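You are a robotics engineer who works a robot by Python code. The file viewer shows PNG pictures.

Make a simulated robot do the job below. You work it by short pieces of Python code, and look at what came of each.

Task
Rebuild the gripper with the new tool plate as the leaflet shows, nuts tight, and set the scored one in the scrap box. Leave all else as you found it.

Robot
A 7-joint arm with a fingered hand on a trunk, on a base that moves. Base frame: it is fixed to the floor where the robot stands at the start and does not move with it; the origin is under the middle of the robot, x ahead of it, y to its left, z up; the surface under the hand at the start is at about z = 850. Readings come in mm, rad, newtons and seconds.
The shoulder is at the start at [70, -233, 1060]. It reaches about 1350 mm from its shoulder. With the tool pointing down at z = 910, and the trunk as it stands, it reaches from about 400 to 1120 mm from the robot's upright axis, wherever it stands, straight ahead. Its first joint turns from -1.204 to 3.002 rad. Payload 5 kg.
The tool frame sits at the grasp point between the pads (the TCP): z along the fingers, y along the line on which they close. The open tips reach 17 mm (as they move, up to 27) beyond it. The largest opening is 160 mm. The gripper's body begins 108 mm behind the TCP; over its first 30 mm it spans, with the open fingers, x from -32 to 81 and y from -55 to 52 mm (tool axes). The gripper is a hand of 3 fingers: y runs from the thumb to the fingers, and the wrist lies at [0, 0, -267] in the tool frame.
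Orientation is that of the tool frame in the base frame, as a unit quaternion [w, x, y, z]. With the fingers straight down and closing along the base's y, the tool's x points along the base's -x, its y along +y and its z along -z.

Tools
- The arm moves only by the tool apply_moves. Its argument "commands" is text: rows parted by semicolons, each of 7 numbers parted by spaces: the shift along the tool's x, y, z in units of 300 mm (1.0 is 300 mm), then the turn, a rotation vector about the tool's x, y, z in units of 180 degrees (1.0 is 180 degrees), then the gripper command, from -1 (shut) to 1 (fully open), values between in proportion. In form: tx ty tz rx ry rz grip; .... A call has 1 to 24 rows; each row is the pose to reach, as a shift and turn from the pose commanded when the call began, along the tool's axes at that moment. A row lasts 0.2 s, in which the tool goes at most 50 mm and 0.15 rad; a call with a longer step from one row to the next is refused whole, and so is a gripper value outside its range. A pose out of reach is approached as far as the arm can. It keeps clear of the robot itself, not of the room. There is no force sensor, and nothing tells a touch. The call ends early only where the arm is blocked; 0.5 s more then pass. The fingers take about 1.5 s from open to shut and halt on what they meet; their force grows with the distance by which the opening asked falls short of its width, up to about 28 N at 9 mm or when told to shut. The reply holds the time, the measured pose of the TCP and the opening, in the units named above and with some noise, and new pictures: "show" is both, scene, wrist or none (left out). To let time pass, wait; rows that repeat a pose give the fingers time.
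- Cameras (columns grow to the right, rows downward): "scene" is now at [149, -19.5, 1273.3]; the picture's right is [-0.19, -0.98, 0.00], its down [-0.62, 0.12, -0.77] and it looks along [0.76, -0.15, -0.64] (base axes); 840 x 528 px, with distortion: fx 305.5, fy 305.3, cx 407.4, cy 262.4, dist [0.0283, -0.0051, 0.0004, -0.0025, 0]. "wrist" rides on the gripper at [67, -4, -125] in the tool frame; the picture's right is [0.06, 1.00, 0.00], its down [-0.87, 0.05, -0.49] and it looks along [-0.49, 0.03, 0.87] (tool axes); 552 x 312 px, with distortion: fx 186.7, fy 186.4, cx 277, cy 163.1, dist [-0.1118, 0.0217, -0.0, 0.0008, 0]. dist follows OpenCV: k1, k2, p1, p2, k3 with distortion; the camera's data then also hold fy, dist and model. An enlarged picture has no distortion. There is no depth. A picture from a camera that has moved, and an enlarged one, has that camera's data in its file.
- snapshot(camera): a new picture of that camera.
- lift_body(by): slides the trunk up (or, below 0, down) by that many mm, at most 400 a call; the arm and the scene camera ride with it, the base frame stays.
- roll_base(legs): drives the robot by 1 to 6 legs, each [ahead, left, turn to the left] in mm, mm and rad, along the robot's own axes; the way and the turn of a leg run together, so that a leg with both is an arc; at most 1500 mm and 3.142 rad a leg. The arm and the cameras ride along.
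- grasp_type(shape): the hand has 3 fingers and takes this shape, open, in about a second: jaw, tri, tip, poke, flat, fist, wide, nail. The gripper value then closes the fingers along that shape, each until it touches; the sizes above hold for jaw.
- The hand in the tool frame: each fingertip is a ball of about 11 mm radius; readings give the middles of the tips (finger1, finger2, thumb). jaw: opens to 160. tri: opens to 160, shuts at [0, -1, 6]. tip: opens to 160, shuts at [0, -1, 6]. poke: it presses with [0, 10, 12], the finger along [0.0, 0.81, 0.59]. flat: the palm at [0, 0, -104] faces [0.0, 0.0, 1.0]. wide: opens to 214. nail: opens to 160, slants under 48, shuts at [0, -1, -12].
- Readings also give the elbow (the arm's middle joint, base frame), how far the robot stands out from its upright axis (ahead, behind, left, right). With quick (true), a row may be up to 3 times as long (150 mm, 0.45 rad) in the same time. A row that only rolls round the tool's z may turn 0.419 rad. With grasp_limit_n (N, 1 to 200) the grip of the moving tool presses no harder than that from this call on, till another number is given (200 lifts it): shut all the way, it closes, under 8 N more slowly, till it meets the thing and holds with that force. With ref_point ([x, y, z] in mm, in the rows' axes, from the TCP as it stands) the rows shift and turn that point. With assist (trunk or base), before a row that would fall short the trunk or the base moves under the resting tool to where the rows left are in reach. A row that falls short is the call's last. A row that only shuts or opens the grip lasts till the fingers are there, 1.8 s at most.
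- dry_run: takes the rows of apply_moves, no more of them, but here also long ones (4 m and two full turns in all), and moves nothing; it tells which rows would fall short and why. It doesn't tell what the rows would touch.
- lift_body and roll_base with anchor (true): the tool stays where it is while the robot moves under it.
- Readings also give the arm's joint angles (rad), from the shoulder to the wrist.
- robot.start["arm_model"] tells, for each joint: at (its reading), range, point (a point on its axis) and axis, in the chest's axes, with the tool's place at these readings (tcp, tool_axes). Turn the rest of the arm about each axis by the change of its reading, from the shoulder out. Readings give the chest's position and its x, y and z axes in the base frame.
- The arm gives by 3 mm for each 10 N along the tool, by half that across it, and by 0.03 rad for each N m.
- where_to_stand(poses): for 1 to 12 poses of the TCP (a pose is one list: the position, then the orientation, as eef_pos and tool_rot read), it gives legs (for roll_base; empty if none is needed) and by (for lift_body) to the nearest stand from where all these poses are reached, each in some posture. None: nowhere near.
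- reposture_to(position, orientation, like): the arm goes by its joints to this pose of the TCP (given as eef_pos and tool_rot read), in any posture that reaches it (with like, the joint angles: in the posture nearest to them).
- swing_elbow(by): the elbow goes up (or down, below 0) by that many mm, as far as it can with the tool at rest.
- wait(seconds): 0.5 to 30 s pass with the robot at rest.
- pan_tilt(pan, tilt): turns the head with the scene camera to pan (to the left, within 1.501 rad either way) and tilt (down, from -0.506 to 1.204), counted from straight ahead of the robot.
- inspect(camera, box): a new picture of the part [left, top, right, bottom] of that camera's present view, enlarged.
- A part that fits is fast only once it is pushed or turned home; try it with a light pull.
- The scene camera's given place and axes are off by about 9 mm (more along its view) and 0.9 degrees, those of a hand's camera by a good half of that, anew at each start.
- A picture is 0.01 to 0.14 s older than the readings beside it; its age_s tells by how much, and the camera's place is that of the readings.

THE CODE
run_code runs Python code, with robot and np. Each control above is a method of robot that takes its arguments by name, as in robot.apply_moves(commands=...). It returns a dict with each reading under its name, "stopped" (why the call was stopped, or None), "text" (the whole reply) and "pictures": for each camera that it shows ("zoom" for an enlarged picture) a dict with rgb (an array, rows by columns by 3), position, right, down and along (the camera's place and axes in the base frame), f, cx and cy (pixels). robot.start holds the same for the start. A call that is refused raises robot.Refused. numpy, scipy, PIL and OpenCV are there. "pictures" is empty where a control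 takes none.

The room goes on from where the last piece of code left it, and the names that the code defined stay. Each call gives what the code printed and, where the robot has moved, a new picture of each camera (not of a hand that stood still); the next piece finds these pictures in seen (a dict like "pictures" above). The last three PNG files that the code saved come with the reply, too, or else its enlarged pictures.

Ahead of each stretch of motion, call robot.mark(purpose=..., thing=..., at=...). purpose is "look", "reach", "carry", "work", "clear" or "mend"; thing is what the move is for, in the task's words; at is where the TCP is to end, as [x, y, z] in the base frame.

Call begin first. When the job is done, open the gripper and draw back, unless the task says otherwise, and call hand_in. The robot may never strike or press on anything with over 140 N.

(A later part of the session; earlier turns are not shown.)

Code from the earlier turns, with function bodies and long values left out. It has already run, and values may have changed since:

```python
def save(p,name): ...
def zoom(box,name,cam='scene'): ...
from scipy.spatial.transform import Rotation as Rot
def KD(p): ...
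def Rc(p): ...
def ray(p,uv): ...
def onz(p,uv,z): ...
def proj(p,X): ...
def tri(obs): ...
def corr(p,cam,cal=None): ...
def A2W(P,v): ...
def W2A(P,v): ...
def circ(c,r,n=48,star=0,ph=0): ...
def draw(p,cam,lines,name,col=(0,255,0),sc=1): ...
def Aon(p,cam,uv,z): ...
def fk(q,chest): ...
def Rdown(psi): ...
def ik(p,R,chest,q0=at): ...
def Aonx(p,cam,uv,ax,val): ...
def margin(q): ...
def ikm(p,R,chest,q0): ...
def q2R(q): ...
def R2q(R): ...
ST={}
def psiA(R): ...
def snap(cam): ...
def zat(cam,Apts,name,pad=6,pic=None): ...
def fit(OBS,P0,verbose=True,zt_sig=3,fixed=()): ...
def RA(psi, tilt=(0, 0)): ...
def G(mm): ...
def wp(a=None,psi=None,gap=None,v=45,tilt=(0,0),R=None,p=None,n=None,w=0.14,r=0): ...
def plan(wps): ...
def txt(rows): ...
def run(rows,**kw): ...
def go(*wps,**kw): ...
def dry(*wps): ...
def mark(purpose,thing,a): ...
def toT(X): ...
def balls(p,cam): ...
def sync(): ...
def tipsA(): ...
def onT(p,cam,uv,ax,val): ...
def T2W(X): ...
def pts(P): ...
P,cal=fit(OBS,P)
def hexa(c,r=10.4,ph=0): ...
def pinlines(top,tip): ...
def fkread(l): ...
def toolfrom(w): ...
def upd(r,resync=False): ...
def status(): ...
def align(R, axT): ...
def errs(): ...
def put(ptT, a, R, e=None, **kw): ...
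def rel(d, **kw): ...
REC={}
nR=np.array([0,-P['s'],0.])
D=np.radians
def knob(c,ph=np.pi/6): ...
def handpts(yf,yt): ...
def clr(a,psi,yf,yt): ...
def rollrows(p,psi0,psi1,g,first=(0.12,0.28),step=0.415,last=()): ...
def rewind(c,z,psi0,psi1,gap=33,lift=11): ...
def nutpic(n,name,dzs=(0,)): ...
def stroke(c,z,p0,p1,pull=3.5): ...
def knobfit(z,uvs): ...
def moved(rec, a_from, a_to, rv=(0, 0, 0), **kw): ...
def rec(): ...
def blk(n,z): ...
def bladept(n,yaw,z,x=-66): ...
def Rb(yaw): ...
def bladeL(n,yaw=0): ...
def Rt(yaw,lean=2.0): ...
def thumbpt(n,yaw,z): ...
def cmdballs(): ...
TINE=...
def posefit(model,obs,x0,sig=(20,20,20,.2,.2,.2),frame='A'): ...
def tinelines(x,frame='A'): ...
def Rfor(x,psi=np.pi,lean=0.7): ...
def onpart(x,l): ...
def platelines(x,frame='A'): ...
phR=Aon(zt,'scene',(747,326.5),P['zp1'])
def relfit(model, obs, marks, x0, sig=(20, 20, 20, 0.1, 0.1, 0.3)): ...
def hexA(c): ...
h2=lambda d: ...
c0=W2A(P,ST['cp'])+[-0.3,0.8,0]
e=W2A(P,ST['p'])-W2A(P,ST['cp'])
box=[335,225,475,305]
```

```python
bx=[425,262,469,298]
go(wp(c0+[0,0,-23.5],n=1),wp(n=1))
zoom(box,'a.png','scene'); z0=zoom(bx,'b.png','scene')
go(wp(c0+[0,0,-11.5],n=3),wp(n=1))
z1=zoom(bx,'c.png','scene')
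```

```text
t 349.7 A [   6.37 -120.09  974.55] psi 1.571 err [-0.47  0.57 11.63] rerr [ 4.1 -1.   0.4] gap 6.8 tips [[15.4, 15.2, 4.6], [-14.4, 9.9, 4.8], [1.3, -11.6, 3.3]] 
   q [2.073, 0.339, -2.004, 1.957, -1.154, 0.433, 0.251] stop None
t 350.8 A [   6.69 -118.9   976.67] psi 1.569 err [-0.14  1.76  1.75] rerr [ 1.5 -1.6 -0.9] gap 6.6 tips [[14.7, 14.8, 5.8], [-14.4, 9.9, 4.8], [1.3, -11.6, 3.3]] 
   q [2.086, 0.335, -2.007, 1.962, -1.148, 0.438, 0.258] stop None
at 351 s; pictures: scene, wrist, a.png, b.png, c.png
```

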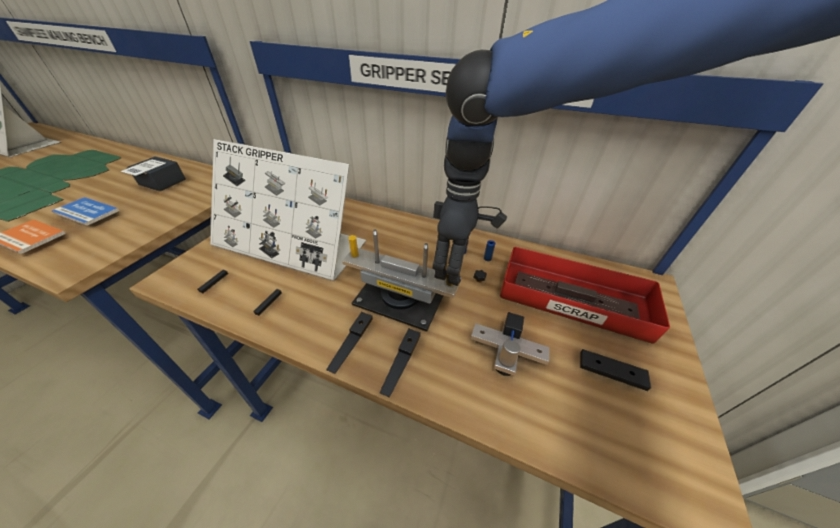

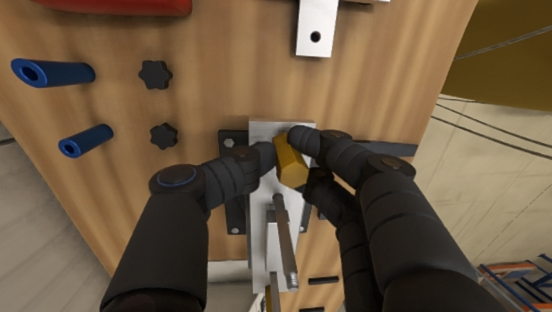

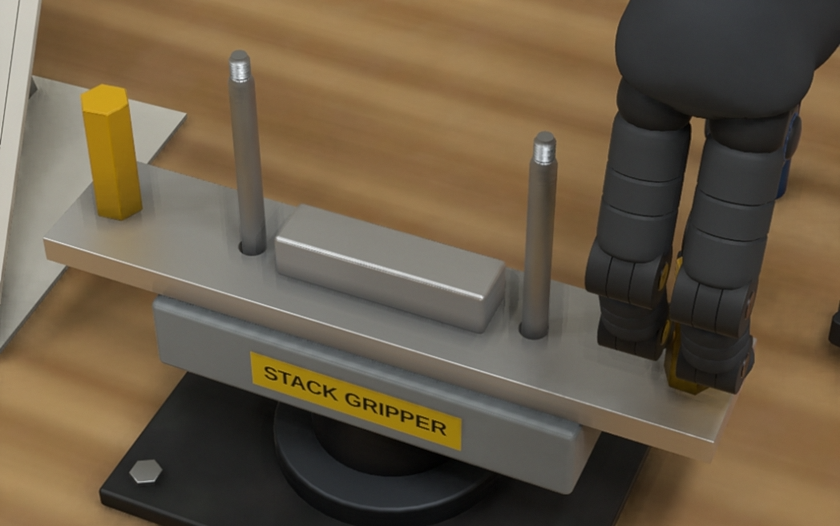

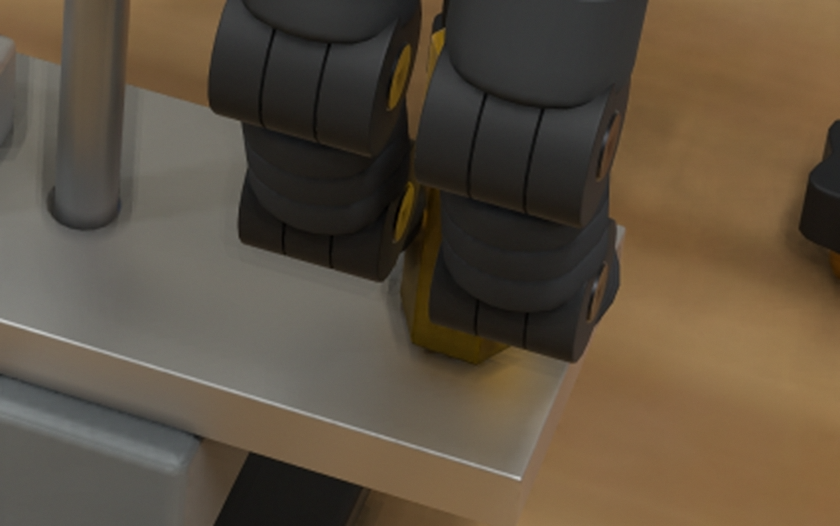

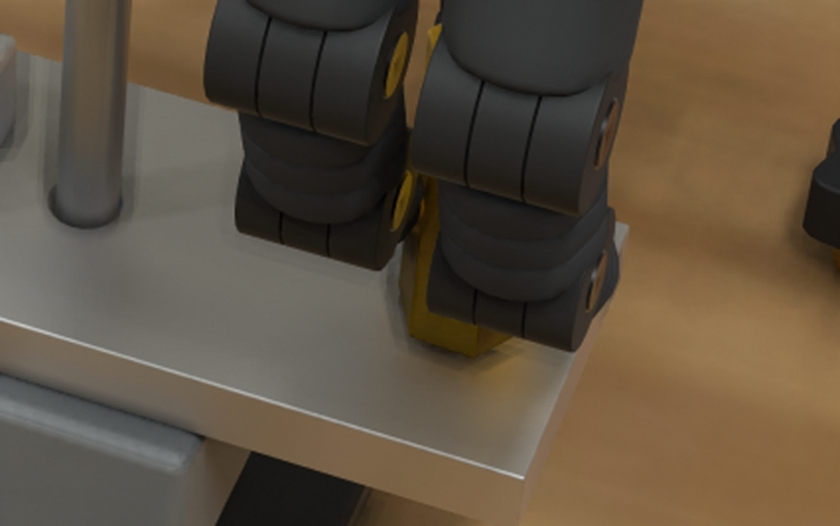

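```python
go(wp(c0+[0,0,-14.5],n=1))
mark('clear','right pin',[6,-121,1035])
go(wp(c0+[0,0,-13.5],gap=14,n=1),wp(gap=40,n=1),wp([4,-123,1032],v=30))
for k in ['tRT','tLT','tRup','tLup','tR0']:
    r_=REC[k]; Rz=Rot.from_rotvec([0,0,-P['yaw']]).as_matrix()
    print(k,W2A(P,r_['cp']),np.degrees(psiA(r_['cR'])),'zaxis',Rz@r_['cR'][:,2],'meas',W2A(P,r_['p']),r_.get('w'))
print(TINE)
ps=zat('scene',[[0,140,945],[0,140,1040],[-30,-140,930],[30,-145,1040]],'b.png',pad=8)
```

```text
t 351.5 A [   6.77 -119.13  975.76] psi 1.570 err [-0.06  1.53  3.84] rerr [ 3. -2.  0.] gap 6.6 tips [[14.7, 14.8, 5.8], [-14.4, 9.9, 4.8], [1.3, -11.6, 3.3]] 
   q [2.084, 0.335, -2.007, 1.963, -1.147, 0.435, 0.26] stop None
t 353.5 A [   3.36 -123.59 1035.14] psi 1.571 err [-0.64 -0.59  3.14] rerr [ 3.8 -0.7  0.2] gap 41.0 tips [[15.1, 31.2, 6.7], [-14.7, 30.6, 6.0], [0.4, -32.5, 5.2]] 
   q [2.159, 0.351, -1.976, 1.963, -1.182, 0.524, 0.251] stop None
tRT [-119.59  -75.71  869.45] 180.12463002673368 zaxis [-0.01 -0.02 -1.  ] meas [-120.08  -73.52  870.03] {'position': array([431.4,  69.7, 992.4]), 'right': array([-0.17, -0.99,  0.02]), 'down': array([-0.85,  0.16,  0.5 ]), 'along': array([-0.49,  0.07, -0.87]), 'f': 186.7, 'cx': 277.0, 'cy': 163.1, 'fy': 186.4, 'dist': array([-0.11,  0.02, -0.  ,  0.  ,  0.  ]), 'model': 'radial', 'age_s': 0.037, 'rgb': array([[[40, 39, 37],
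        [39, 37, 36],
        [39, 37, 35],
        ...,
        [91, 69, 43],
        [93, 70, 45],
        [93, 69, 44]],

       [[40, 39, 36],
        [39, 38, 35],
        [41, 39, 37],
        ...,
        [91, 68, 43],
        [92, 69, 44],
        [92, 68, 44]],

       [[41, 40, 37],
        [40, 39, 36],
        [40, 39, 36],
        ...,
        [91, 68, 44],
        [91, 67, 43],
        [90, 66, 43]],

       ...,

       [[22, 19, 15],
        [23, 20, 16],
        [24, 22, 17],
        ...,
        [82, 77, 67],
        [84, 79, 69],
        [88, 83, 72]],

       [[26, 18, 14],
        [22, 17, 12],
        [22, 19, 15],
        ...,
        [89, 86, 76],
        [88, 85, 73],
        [90, 85, 74]],

       [[38, 25, 19],
        [24, 16, 11],
        [20, 16, 13],
        ...,
        [82, 80, 71],
        [89, 85, 74],
        [89, 85, 73]]], shape=(312, 552, 3), dtype=uint8)}
tLT [-119.06   44.59  869.81] 180.03542015920848 zaxis [-0.02 -0.01 -1.  ] meas [-118.17   47.41  872.08] {'position': array([461.2, 185.7, 994.2]), 'right': array([-0.17, -0.99,  0.01]), 'down': array([-0.85,  0.15,  0.5 ]), 'along': array([-0.5 ,  0.08, -0.86]), 'f': 186.7, 'cx': 277.0, 'cy': 163.1, 'fy': 186.4, 'dist': array([-0.11,  0.02, -0.  ,  0.  ,  0.  ]), 'model': 'radial', 'age_s': 0.014, 'rgb': array([[[139, 109,  73],
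        [139, 108,  73],
        [138, 106,  72],
        ...,
        [ 96,  96,  95],
        [ 96,  95,  94],
        [ 94,  94,  93]],

       [[143, 111,  75],
        [143, 110,  75],
        [142, 109,  75],
        ...,
        [ 99,  99,  98],
        [ 99,  99,  98],
        [100,  99,  99]],

       [[149, 115,  79],
        [148, 114,  78],
        [148, 113,  78],
        ...,
        [102, 103, 102],
        [104, 104, 103],
        [104, 104, 103]],

       ...,

       [[ 90,  26,  19],
        [ 91,  26,  19],
        [ 92,  25,  19],
        ...,
        [ 95,  92,  92],
        [ 78,  77,  82],
        [ 59,  60,  69]],

       [[ 88,  25,  18],
        [ 89,  26,  19],
        [ 90,  26,  19],
        ...,
        [104,  97,  92],
        [100,  95,  92],
        [ 87,  84,  82]],

       [[ 86,  24,  18],
        [ 88,  25,  18],
        [ 89,  27,  18],
        ...,
        [103,  96,  86],
        [106,  99,  90],
        [106, 101,  92]]], shape=(312, 552, 3), dtype=uint8)}
tRup [   0.2   -60.95 1072.75] 187.52463002673363 zaxis [-0.01 -0.02 -1.  ] meas [  -0.95  -60.19 1075.21] {'position': array([ 550.5,   63.1, 1197.9]), 'right': array([-0.04, -1.  ,  0.01]), 'down': array([-0.87,  0.04,  0.49]), 'along': array([-0.49,  0.01, -0.87]), 'f': 186.7, 'cx': 277.0, 'cy': 163.1, 'fy': 186.4, 'dist': array([-0.11,  0.02, -0.  ,  0.  ,  0.  ]), 'model': 'radial', 'age_s': 0.023, 'rgb': array([[[126, 114,  97],
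        [128, 116,  98],
        [127, 115,  96],
        ...,
        [146,  63,  60],
        [146,  64,  62],
        [148,  66,  65]],

       [[124, 112,  95],
        [124, 112,  95],
        [125, 113,  95],
        ...,
        [139,  54,  51],
        [138,  54,  51],
        [140,  56,  54]],

       [[123, 112,  94],
        [124, 113,  95],
        [124, 112,  94],
        ...,
        [136,  48,  45],
        [135,  49,  45],
        [136,  50,  47]],

       ...,

       [[ 77,  70,  59],
        [ 78,  71,  60],
        [ 77,  69,  59],
        ...,
        [ 90,  80,  63],
        [ 87,  77,  61],
        [ 85,  74,  59]],

       [[ 78,  71,  60],
        [ 78,  71,  60],
        [ 77,  69,  58],
        ...,
        [ 89,  79,  62],
        [ 88,  77,  61],
        [ 89,  78,  62]],

       [[ 77,  70,  59],
        [ 77,  70,  59],
        [ 73,  65,  55],
        ...,
        [ 88,  78,  61],
        [ 89,  78,  62],
        [ 88,  77,  61]]], shape=(312, 552, 3), dtype=uint8)}
tLup [   0.79   59.34 1073.53] 164.13542015920848 zaxis [-0.02 -0.   -1.  ] meas [   0.61   60.87 1075.84] {'position': array([ 574.8,  153. , 1197.6]), 'right': array([-0.43, -0.9 ,  0.01]), 'down': array([-0.78,  0.38,  0.51]), 'along': array([-0.46,  0.21, -0.86]), 'f': 186.7, 'cx': 277.0, 'cy': 163.1, 'fy': 186.4, 'dist': array([-0.11,  0.02, -0.  ,  0.  ,  0.  ]), 'model': 'radial', 'age_s': 0.034, 'rgb': array([[[133,  99,  64],
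        [134, 100,  64],
        [135, 101,  66],
        ...,
        [128,  91,  65],
        [129,  92,  66],
        [130,  93,  67]],

       [[133, 101,  66],
        [133, 100,  65],
        [133, 100,  65],
        ...,
        [129,  92,  66],
        [130,  93,  66],
        [131,  94,  67]],

       [[134, 101,  66],
        [134, 101,  66],
        [133, 101,  66],
        ...,
        [129,  93,  65],
        [132,  95,  67],
        [134,  96,  68]],

       ...,

       [[131, 121, 104],
        [131, 120, 104],
        [131, 121, 105],
        ...,
        [ 17,  18,  21],
        [ 13,  12,  11],
        [ 16,  14,  11]],

       [[133, 122, 106],
        [130, 120, 104],
        [130, 121, 104],
        ...,
        [ 25,  26,  31],
        [ 14,  14,  15],
        [ 15,  13,  11]],

       [[132, 121, 105],
        [131, 121, 105],
        [130, 121, 104],
        ...,
        [ 35,  36,  42],
        [ 19,  19,  20],
        [ 15,  15,  12]]], shape=(312, 552, 3), dtype=uint8)}
tR0 [  1.24 -60.27 962.17] 271.00060942040795 zaxis [-0.03  0.   -1.  ] meas [  0.81 -60.63 965.94] {'position': array([ 500. ,  129.4, 1088.8]), 'right': array([ 0.99, -0.15, -0.04]), 'down': array([-0.11, -0.86,  0.49]), 'along': array([-0.11, -0.48, -0.87]), 'f': 186.7, 'cx': 277.0, 'cy': 163.1, 'fy': 186.4, 'dist': array([-0.11,  0.02, -0.  ,  0.  ,  0.  ]), 'model': 'radial', 'age_s': 0.026, 'rgb': array([[[163, 147, 117],
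        [159, 144, 115],
        [156, 142, 113],
        ...,
        [136, 127, 116],
        [137, 128, 117],
        [137, 128, 116]],

       [[164, 150, 120],
        [162, 148, 118],
        [158, 145, 115],
        ...,
        [137, 129, 117],
        [137, 128, 117],
        [137, 127, 116]],

       [[166, 153, 123],
        [164, 150, 121],
        [161, 147, 118],
        ...,
        [136, 128, 116],
        [137, 128, 117],
        [137, 128, 117]],

       ...,

       [[ 33,  36,  43],
        [ 32,  35,  43],
        [ 34,  37,  44],
        ...,
        [148, 130, 116],
        [148, 131, 116],
        [147, 130, 115]],

       [[ 33,  36,  43],
        [ 34,  37,  45],
        [ 32,  36,  44],
        ...,
        [149, 132, 116],
        [149, 132, 116],
        [149, 132, 117]],

       [[ 34,  37,  45],
        [ 34,  37,  45],
        [ 34,  36,  45],
        ...,
        [150, 132, 116],
        [149, 132, 116],
        [147, 131, 114]]], shape=(312, 552, 3), dtype=uint8)}
{'FL': (-28.4, 14.7, 15), 'FR': (-28.4, -14.7, 15), 'BL': (27.5, 14.7, 15), 'BR': (27.5, -14.7, 15), 'hole': (0, 0, 15), 'rL': (-28.4, 14.6, 3.7), 'rR': (-28.4, -14.6, 3.7), 'tL': (-124.4, 10.7, 2.0), 'tR': (-124.4, -10.7, 2.0)}
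at 354 s; pictures: scene, wrist, b.png
```

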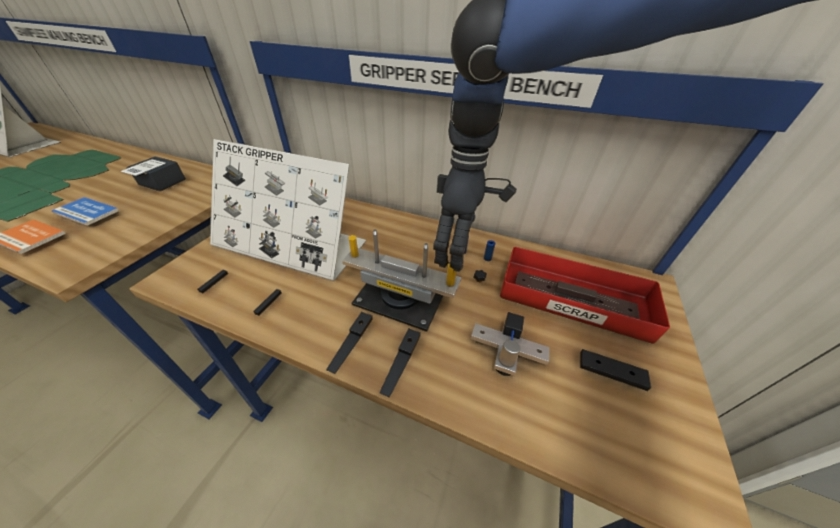

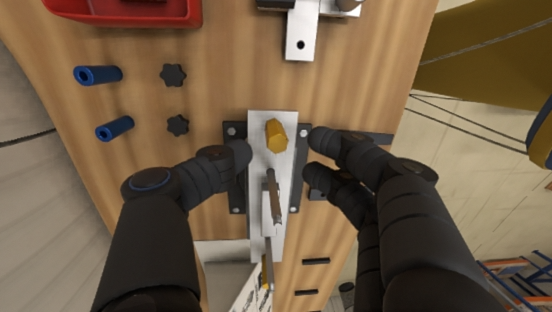

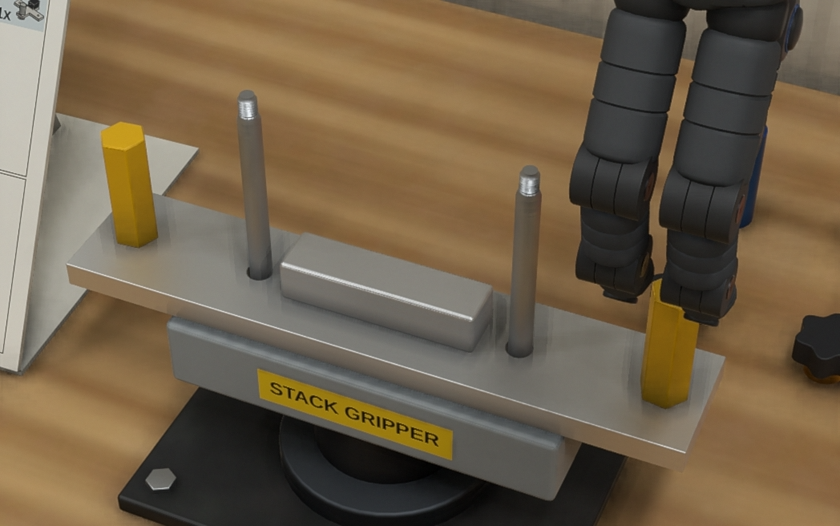

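```python
tp=W2A(P,REC['tRT']['cp'])+[-11,0,0]; tR=REC['tRT']['cR']
mark('reach','right tine',tp)
W=[wp([-45,-125,1045],D(100),gap=46,v=40,r=20),wp([-131,-95,1010],D(160),v=45,r=40),wp(tp+[0,0,42],R=tR,v=35)]
dry(*W); go(*W)
xT=np.array([-120,-75,850.1,0,0,0.])
pw=zat('wrist',[[-90,-45,850],[-90,-105,850],[-250,-45,850],[-250,-105,850]],'a.png',pad=10)
draw(pw,'wrist',tinelines(xT),'a.png',sc=2)
ps=zat('scene',[[-90,-45,850],[-90,-105,880],[-250,-45,850],[-250,-105,850]],'b.png',pad=6)
draw(ps,'scene',tinelines(xT),'b.png')
```

```text
13 rows
every row is in reach
fingertips at the last pose, as now bent (base frame): [[360.0, 46.0, 906.0], [331.0, 53.0, 907.0], [360.0, 111.0, 906.0]]
t 356.6 A [-130.37  -72.89  911.75] psi 3.142 err [0.22 2.82 0.3 ] rerr [-1.  -2.2 -2.2] gap 46.5 tips [[14.6, 34.5, 6.3], [-14.8, 34.8, 5.7], [0.2, -34.9, 5.6]] 
   q [2.087, 0.143, -2.028, 2.178, -0.997, 0.23, -0.93] stop None
at 357 s; pictures: scene, wrist, a.png, b.png
```

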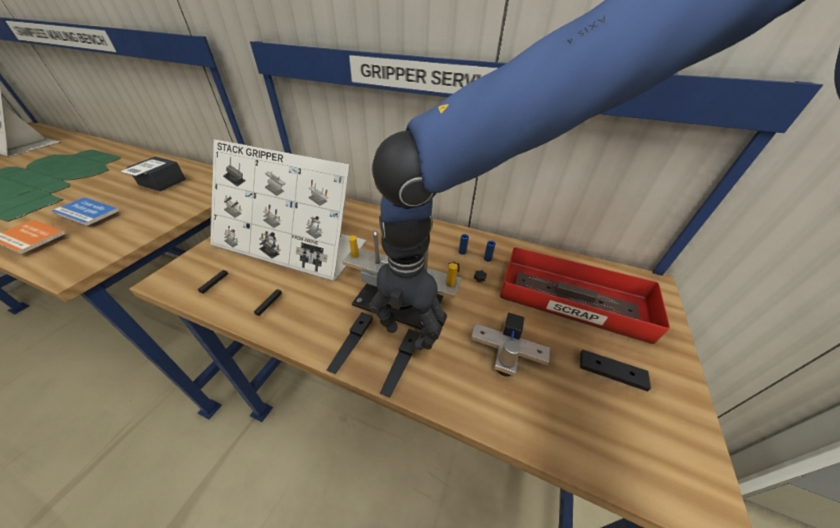

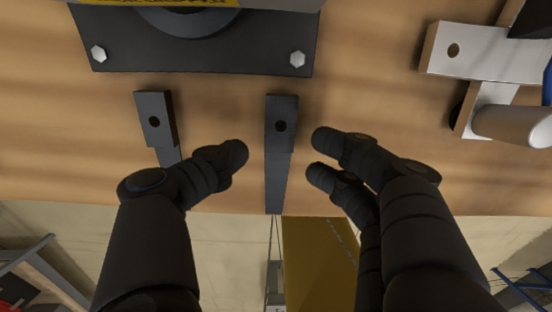

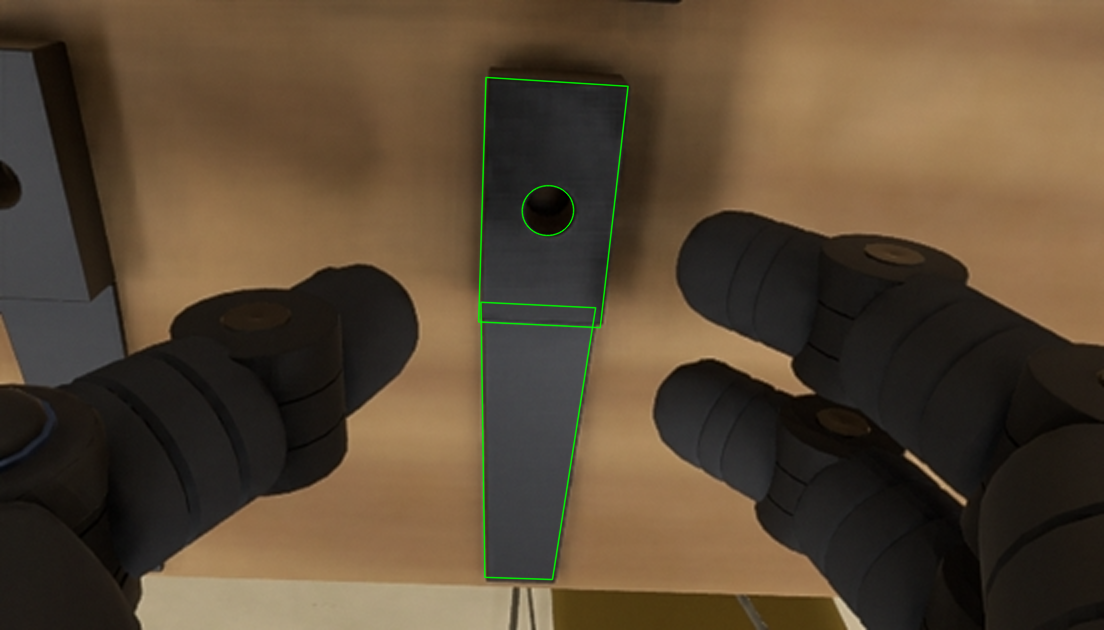

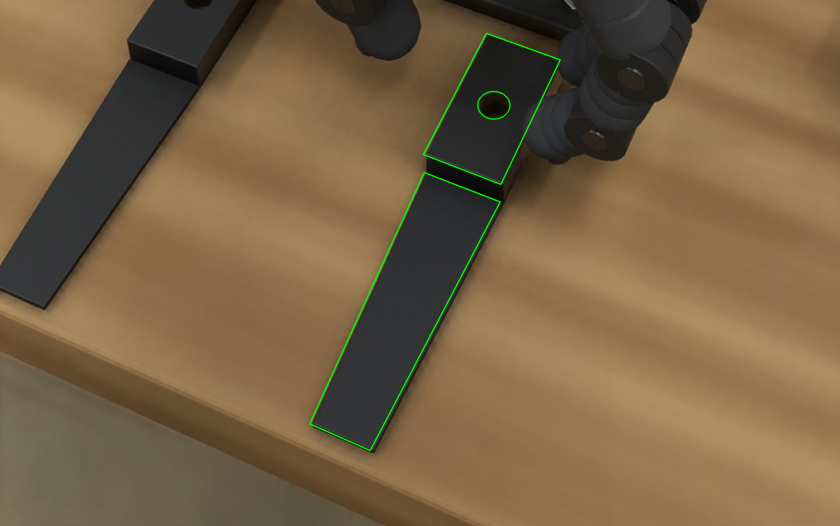

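```python
tp=tp+[2,0,-1]
go(wp(tp+[0,0,9],v=20),wp(tp,n=2),wp(gap=0,n=1),wp(n=1))
REC['tRg']=rec(); print(tipsA())
mark('carry','right tine',[-8,-55,985])
go(wp(tp+[0,0,8],n=2),wp(tp+[0,0,40],v=20))
xT=np.array([-120,-75,890.1,0,0,0.])
pw=zat('wrist',[[-90,-45,890],[-90,-105,890],[-250,-45,890],[-250,-105,890]],'a.png',pad=10)
draw(pw,'wrist',tinelines(xT),'a.png',sc=2)
ps=zat('scene',[[-90,-45,890],[-90,-105,920],[-250,-45,890],[-250,-105,890]],'b.png',pad=6)
draw(ps,'scene',tinelines(xT),'b.png')
```

```text
t 359.1 A [-130.9   -74.3   869.21] psi 3.140 err [-2.31  1.41  0.76] rerr [ 0.6  0.3 -3.5] gap 27.6 tips [[14.9, 23.1, 5.8], [-15.3, 24.0, 5.7], [0.0, -23.3, 4.1]] 
   q [2.033, 0.126, -2.07, 2.169, -0.976, 0.162, -0.934] stop None
[[-116.08  -97.5   863.63]
 [-146.28  -98.36  863.99]
 [-130.9   -51.06  864.77]]
t 360.5 A [-130.33  -74.44  910.85] psi 3.141 err [-1.74  1.27  2.4 ] rerr [ 0.2  0.8 -2.9] gap 27.3 tips [[14.9, 23.1, 5.8], [-15.3, 24.0, 5.7], [0.0, -23.3, 4.1]] 
   q [2.084, 0.148, -2.025, 2.182, -0.998, 0.229, -0.929] stop None
at 361 s; pictures: scene, wrist, a.png, b.png
```

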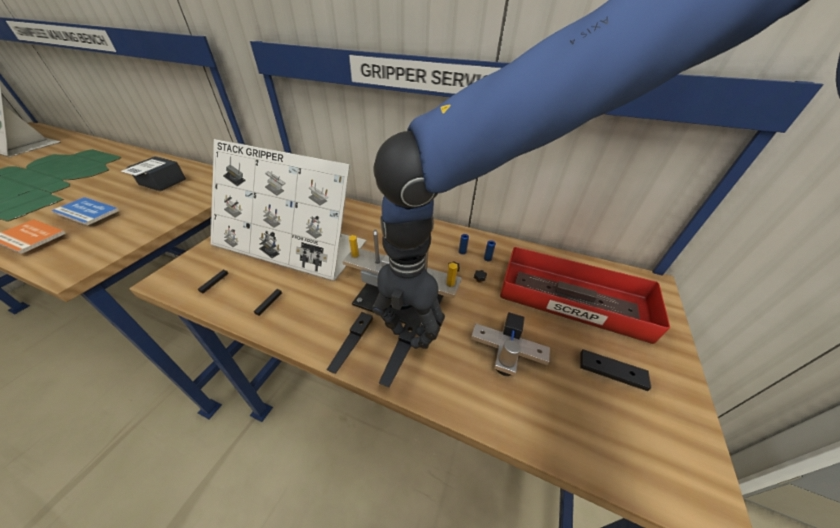

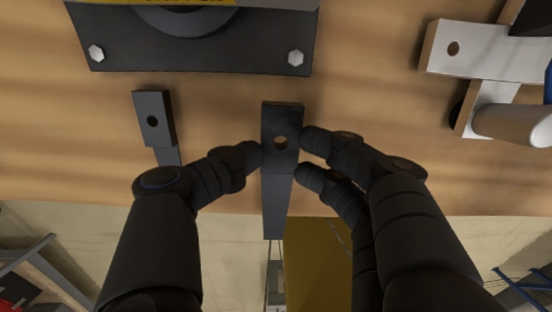

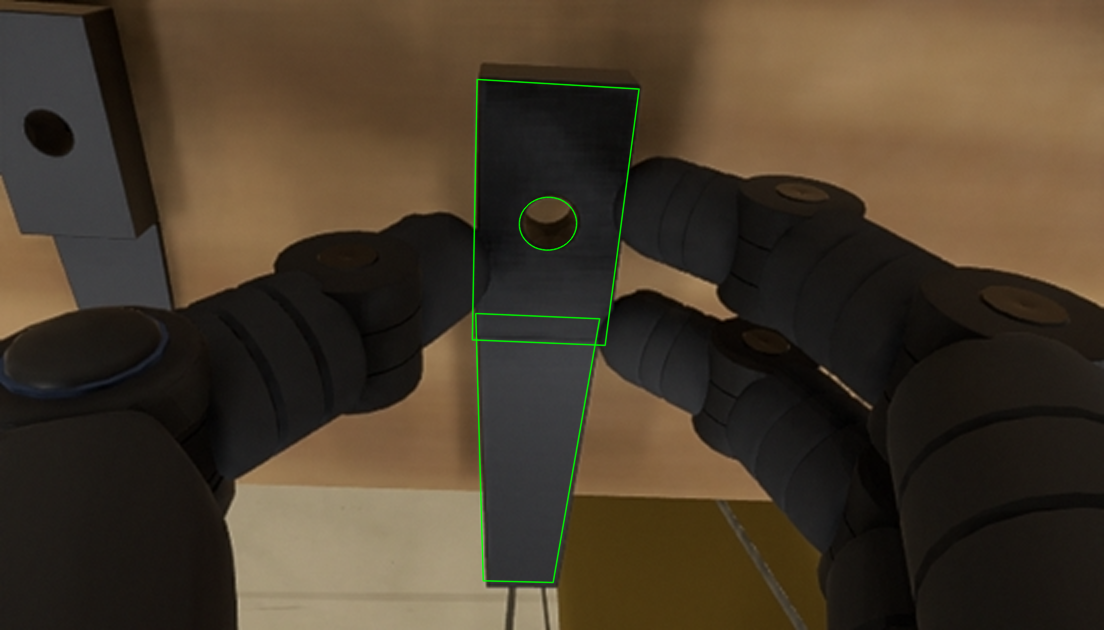

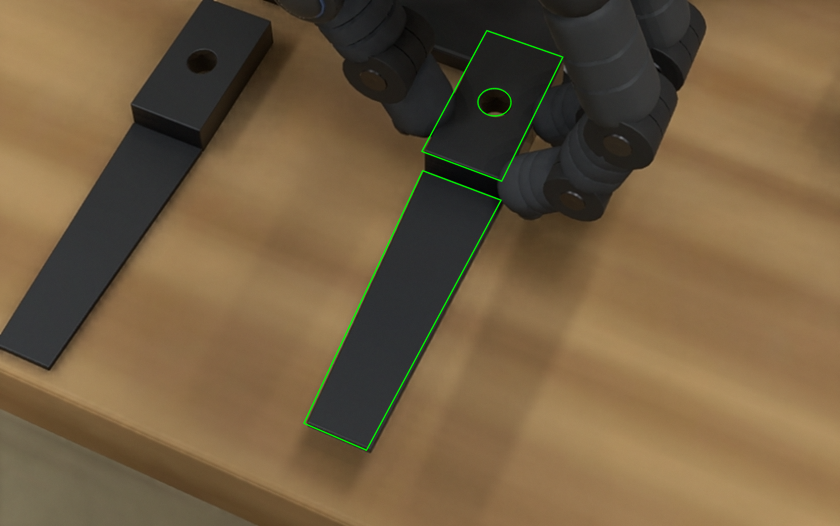

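```python
hp2=lambda u,v:((u+.5)/2-.5,(v+.5)/2-.5)
for nm,uw,us in [('fDIP',(801,190),(572,199)),('fPIP',(1023,304),(617,144)),('tDIP',(347,256),(372,77))]:
    for hw in (10,11,12,13):
        c=15 if nm[0]=='f' else 0
        print(nm,hw,onT(pw,'wrist',hp2(*uw),0,c+hw),onT(ps,'scene',us,0,-c-hw))
print('front fDIP',onT(pw,'wrist',hp2(766,341),0,-4),'tPIP',onT(pw,'wrist',hp2(85,350),0,15))
```

```text
fDIP 10 [25.   43.89 -7.43] [-25.    42.86  -9.1 ]
fDIP 11 [ 26.    42.63 -10.35] [-26.    43.2  -10.68]
fDIP 12 [ 27.    41.37 -13.26] [-27.    43.54 -12.25]
fDIP 13 [ 28.    40.11 -16.18] [-28.    43.89 -13.82]
fPIP 10 [ 25.    59.12 -46.37] [-25.    56.57 -46.39]
fPIP 11 [ 26.    57.48 -48.3 ] [-26.    56.87 -47.85]
fPIP 12 [ 27.    55.83 -50.22] [-27.    57.17 -49.31]
fPIP 13 [ 28.    54.18 -52.15] [-28.    57.47 -50.77]
tDIP 10 [ 10.   -35.12 -12.93] [-10.   -35.77 -14.04]
tDIP 11 [ 11.   -34.57 -14.94] [-11.   -35.21 -15.53]
tDIP 12 [ 12.   -34.03 -16.95] [-12.   -34.65 -17.02]
tDIP 13 [ 13.   -33.49 -18.96] [-13.   -34.09 -18.51]
front fDIP [ -4.    43.02 -11.48] tPIP [ 15.   -56.99 -52.26]
at 361 s; pictures: none, as the robot has not moved
```

```python
hT=np.array([-120,-75,850.1])
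def tw(n,z,**k): return moved(REC['tRg'],hT,n+[0,0,z],**k)
W=[tw(np.array([-105,-72,0]),1035,v=40,r=35),tw(nR+[-30,0,0],1062,v=35,r=15),tw(nR,1056,v=20,r=4),tw(nR,1046,n=2)]
dry(*W); go(*W)
xT=np.r_[nR+[0,0,1046],0,0,0.]
def tpics(xT,n):
    pw=zat('wrist',xT[:3]+np.array([[35,25,15],[35,-25,15],[-125,25,0],[-125,-25,0],[0,0,-100]]),'a.png',pad=6)
    L=tinelines(xT)+[A2W(P,circ(n+[0,0,945.2],5.75)),A2W(P,circ(n+[0,0,1039.7],3))]
    draw(pw,'wrist',L,'a.png',sc=2)
    ps=zat('scene',np.r_[xT[:3]+np.array([[35,25,15],[35,-25,15],[-125,25,0],[-125,-25,0]]),[n+[0,0,940]]],'b.png',pad=6)
    draw(ps,'scene',L,'c.png')
    return pw,ps
pw,ps=tpics(xT,nR)
```

```text
Traceback (most recent call last):
  File "code126", line 3, in <module>
    W=[tw(np.array([-105,-72,0]),1035,v=40,r=35),tw(nR+[-30,0,0],1062,v=35,r=15),tw(nR,1056,v=20,r=4),tw(nR,1046,n=2)]
                                                                                                      ~~^^^^^^^^^^^^^
TypeError: tw() got multiple values for argument 'n'
at 361 s; pictures: none, as the robot has not moved
```

```python
def tw(c,z,**k): return moved(REC['tRg'],hT,c+[0,0,z],**k)
W=[tw(np.array([-105,-72,0]),1035,v=40,r=35),tw(nR+[-30,0,0],1062,v=35,r=15),tw(nR,1056,v=20,r=4),tw(nR,1046,n=2)]
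dry(*W); go(*W)
xT=np.r_[nR+[0,0,1046],0,0,0.]
def tpics(xT,n):
    pw=zat('wrist',xT[:3]+np.array([[35,25,15],[35,-25,15],[-125,25,0],[-125,-25,0],[0,0,-100]]),'a.png',pad=6)
    L=tinelines(xT)+[A2W(P,circ(n+[0,0,945.2],5.75)),A2W(P,circ(n+[0,0,1039.7],3))]
    draw(pw,'wrist',L,'a.png',sc=2)
    ps=zat('scene',np.r_[xT[:3]+np.array([[35,25,15],[35,-25,15],[-125,25,0],[-125,-25,0]]),[n+[0,0,940]]],'b.png',pad=6)
    draw(ps,'scene',L,'c.png')
    return pw,ps
pw,ps=tpics(xT,nR)
```

```text
11 rows
every row is in reach
fingertips at the last pose, as now bent (base frame): [[484.0, 41.0, 1059.0], [455.0, 46.0, 1060.0], [480.0, 89.0, 1061.0]]
t 363.1 A [ -10.5   -59.94 1065.25] psi 3.142 err [-1.92  0.85  0.9 ] rerr [ 0.4 -0.7 -1.4] gap 27.3 tips [[14.9, 23.1, 5.8], [-15.3, 24.0, 5.7], [0.0, -23.3, 4.1]] 
   q [2.265, 0.213, -2.016, 1.929, -1.084, 0.545, -1.215] stop None
at 363 s; pictures: scene, wrist, a.png, b.png, c.png
```

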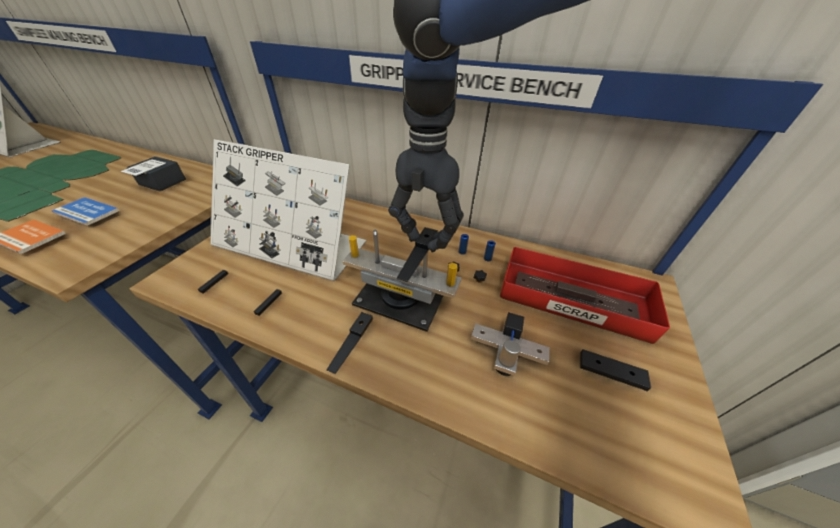

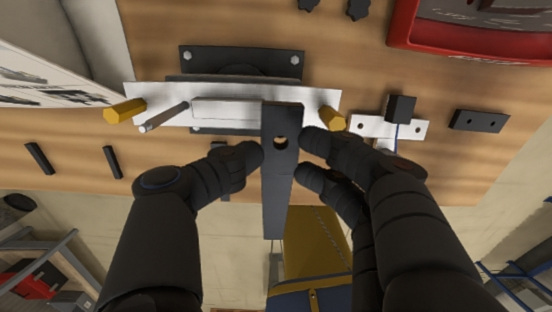

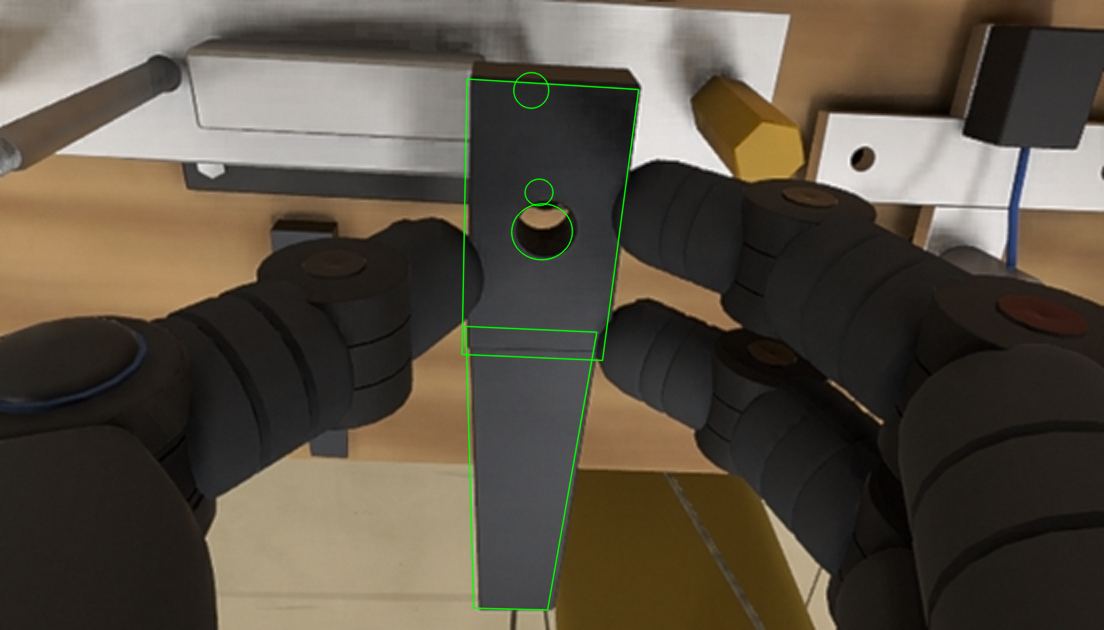

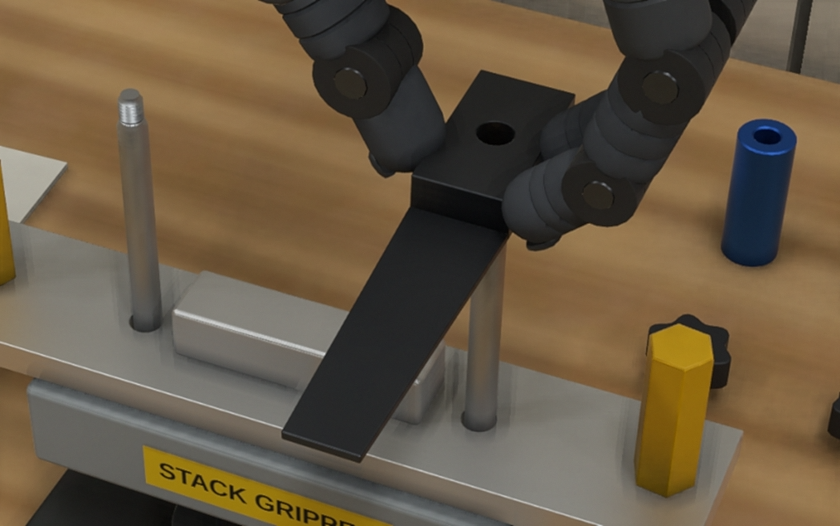

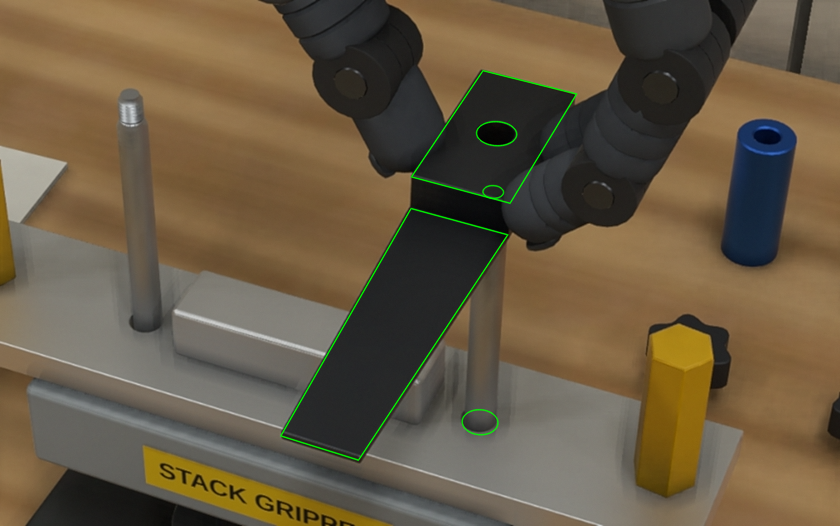

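```python
go(tw(nR,1034,n=2),tw(nR,1022,n=3))
e=W2A(P,ST['p'])-W2A(P,ST['cp'])
if e[2]<3.6:
    go(tw(nR,992,v=12),tw(nR,985,n=2))
xT=np.r_[nR+[0,0,985],0,0,0.]
pw,ps=tpics(xT,nR)
ps=zat('scene',[nR+[0,0,945],phR+[0,-15,0],phR+[0,-15,80],nR+[0,30,1030]],'b.png',pad=6)
```

```text
t 364.4 A [ -10.09  -59.62 1043.08] psi 3.143 err [-1.5   1.17  2.73] rerr [ 1.4  1.4 -0.5] gap 27.2 tips [[14.9, 23.1, 5.8], [-15.3, 22.6, 6.2], [0.0, -23.3, 4.1]] 
   q [2.234, 0.213, -2.026, 1.939, -1.073, 0.508, -1.208] stop None
t 365.7 A [  -9.83  -60.27 1006.24] psi 3.143 err [-1.24  0.52  2.9 ] rerr [-0.6 -0.8 -0.6] gap 26.9 tips [[14.9, 23.1, 5.8], [-15.3, 22.6, 6.2], [0.0, -23.3, 4.1]] 
   q [2.196, 0.201, -2.053, 1.95, -1.045, 0.454, -1.19] stop None
at 366 s; pictures: scene, wrist, a.png, c.png, b.png
```

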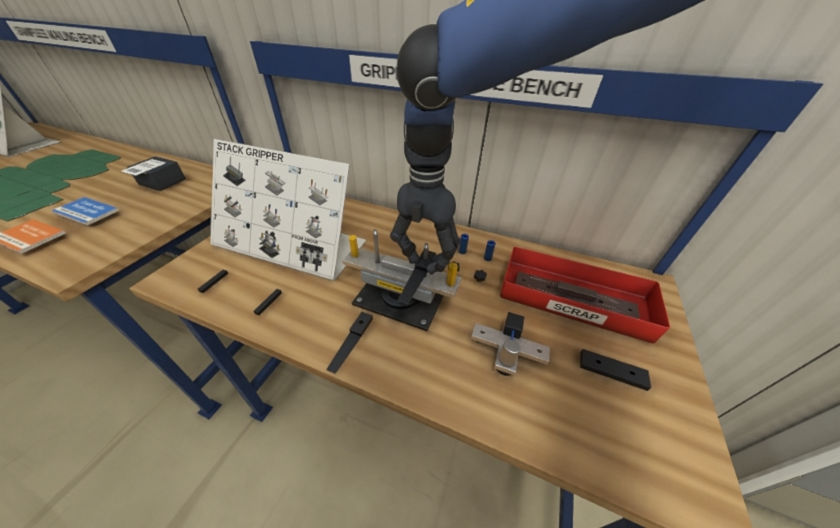

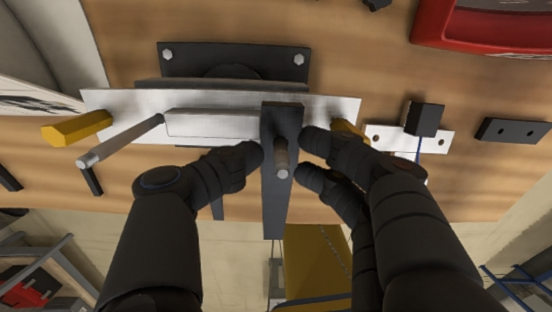

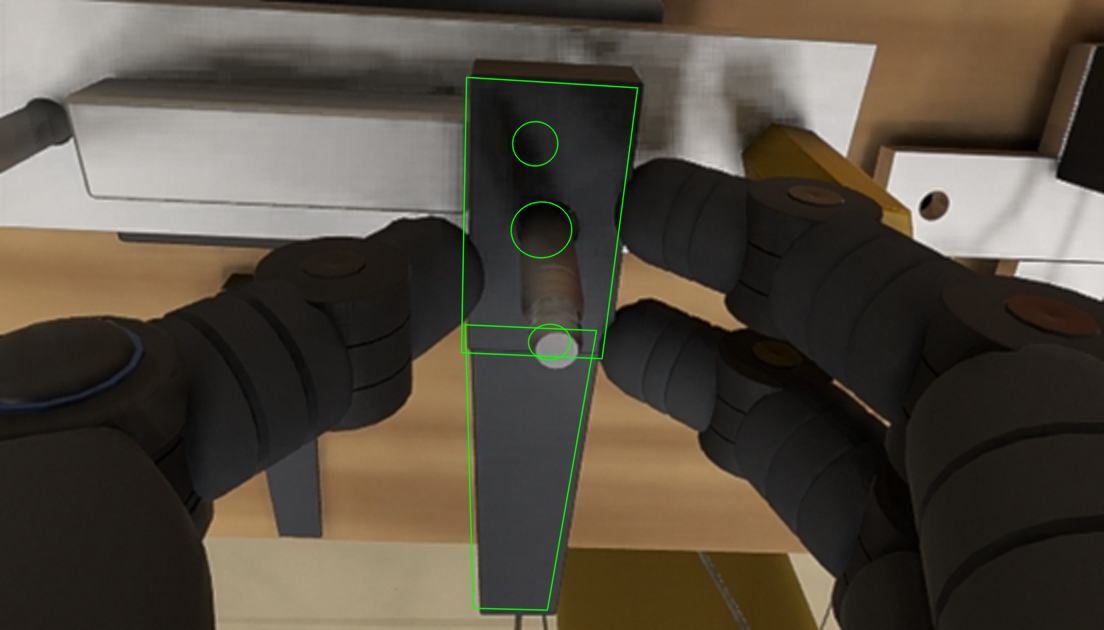

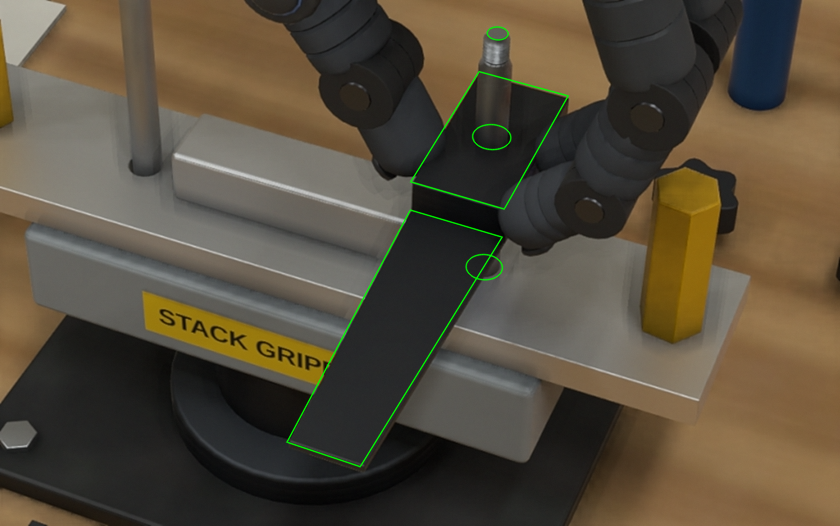

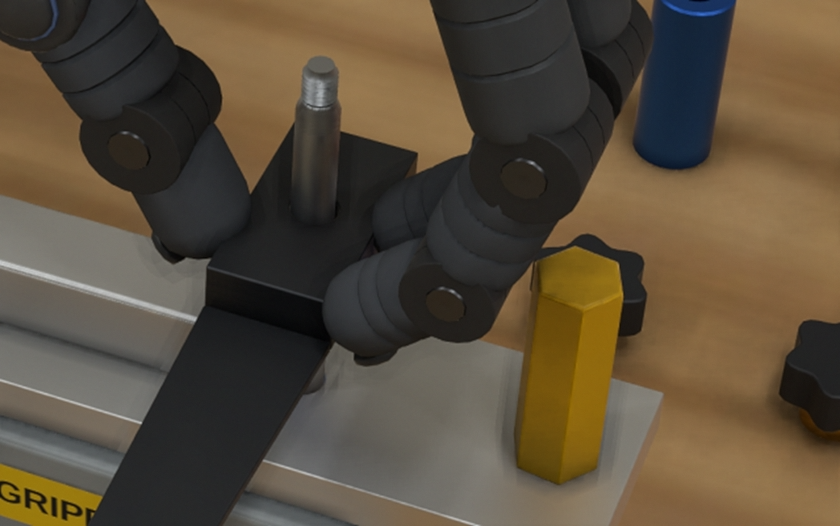

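```python
go(tw(nR,982.5,n=1),wp(gap=35,n=1),wp(n=1))
xT=np.r_[nR+[0,0,945.2],0,0,0.]
pw,ps=tpics(xT,nR)
```

```text
t 367.0 A [  -7.54  -59.89 1002.6 ] psi 3.140 err [1.05 0.9  1.75] rerr [ 0.1 -1.4 -3.4] gap 35.7 tips [[14.9, 27.3, 5.5], [-15.7, 26.9, 5.8], [0.4, -29.2, 4.4]] 
   q [2.192, 0.201, -2.054, 1.95, -1.044, 0.449, -1.192] stop None
at 367 s; pictures: scene, wrist, a.png, b.png, c.png
```

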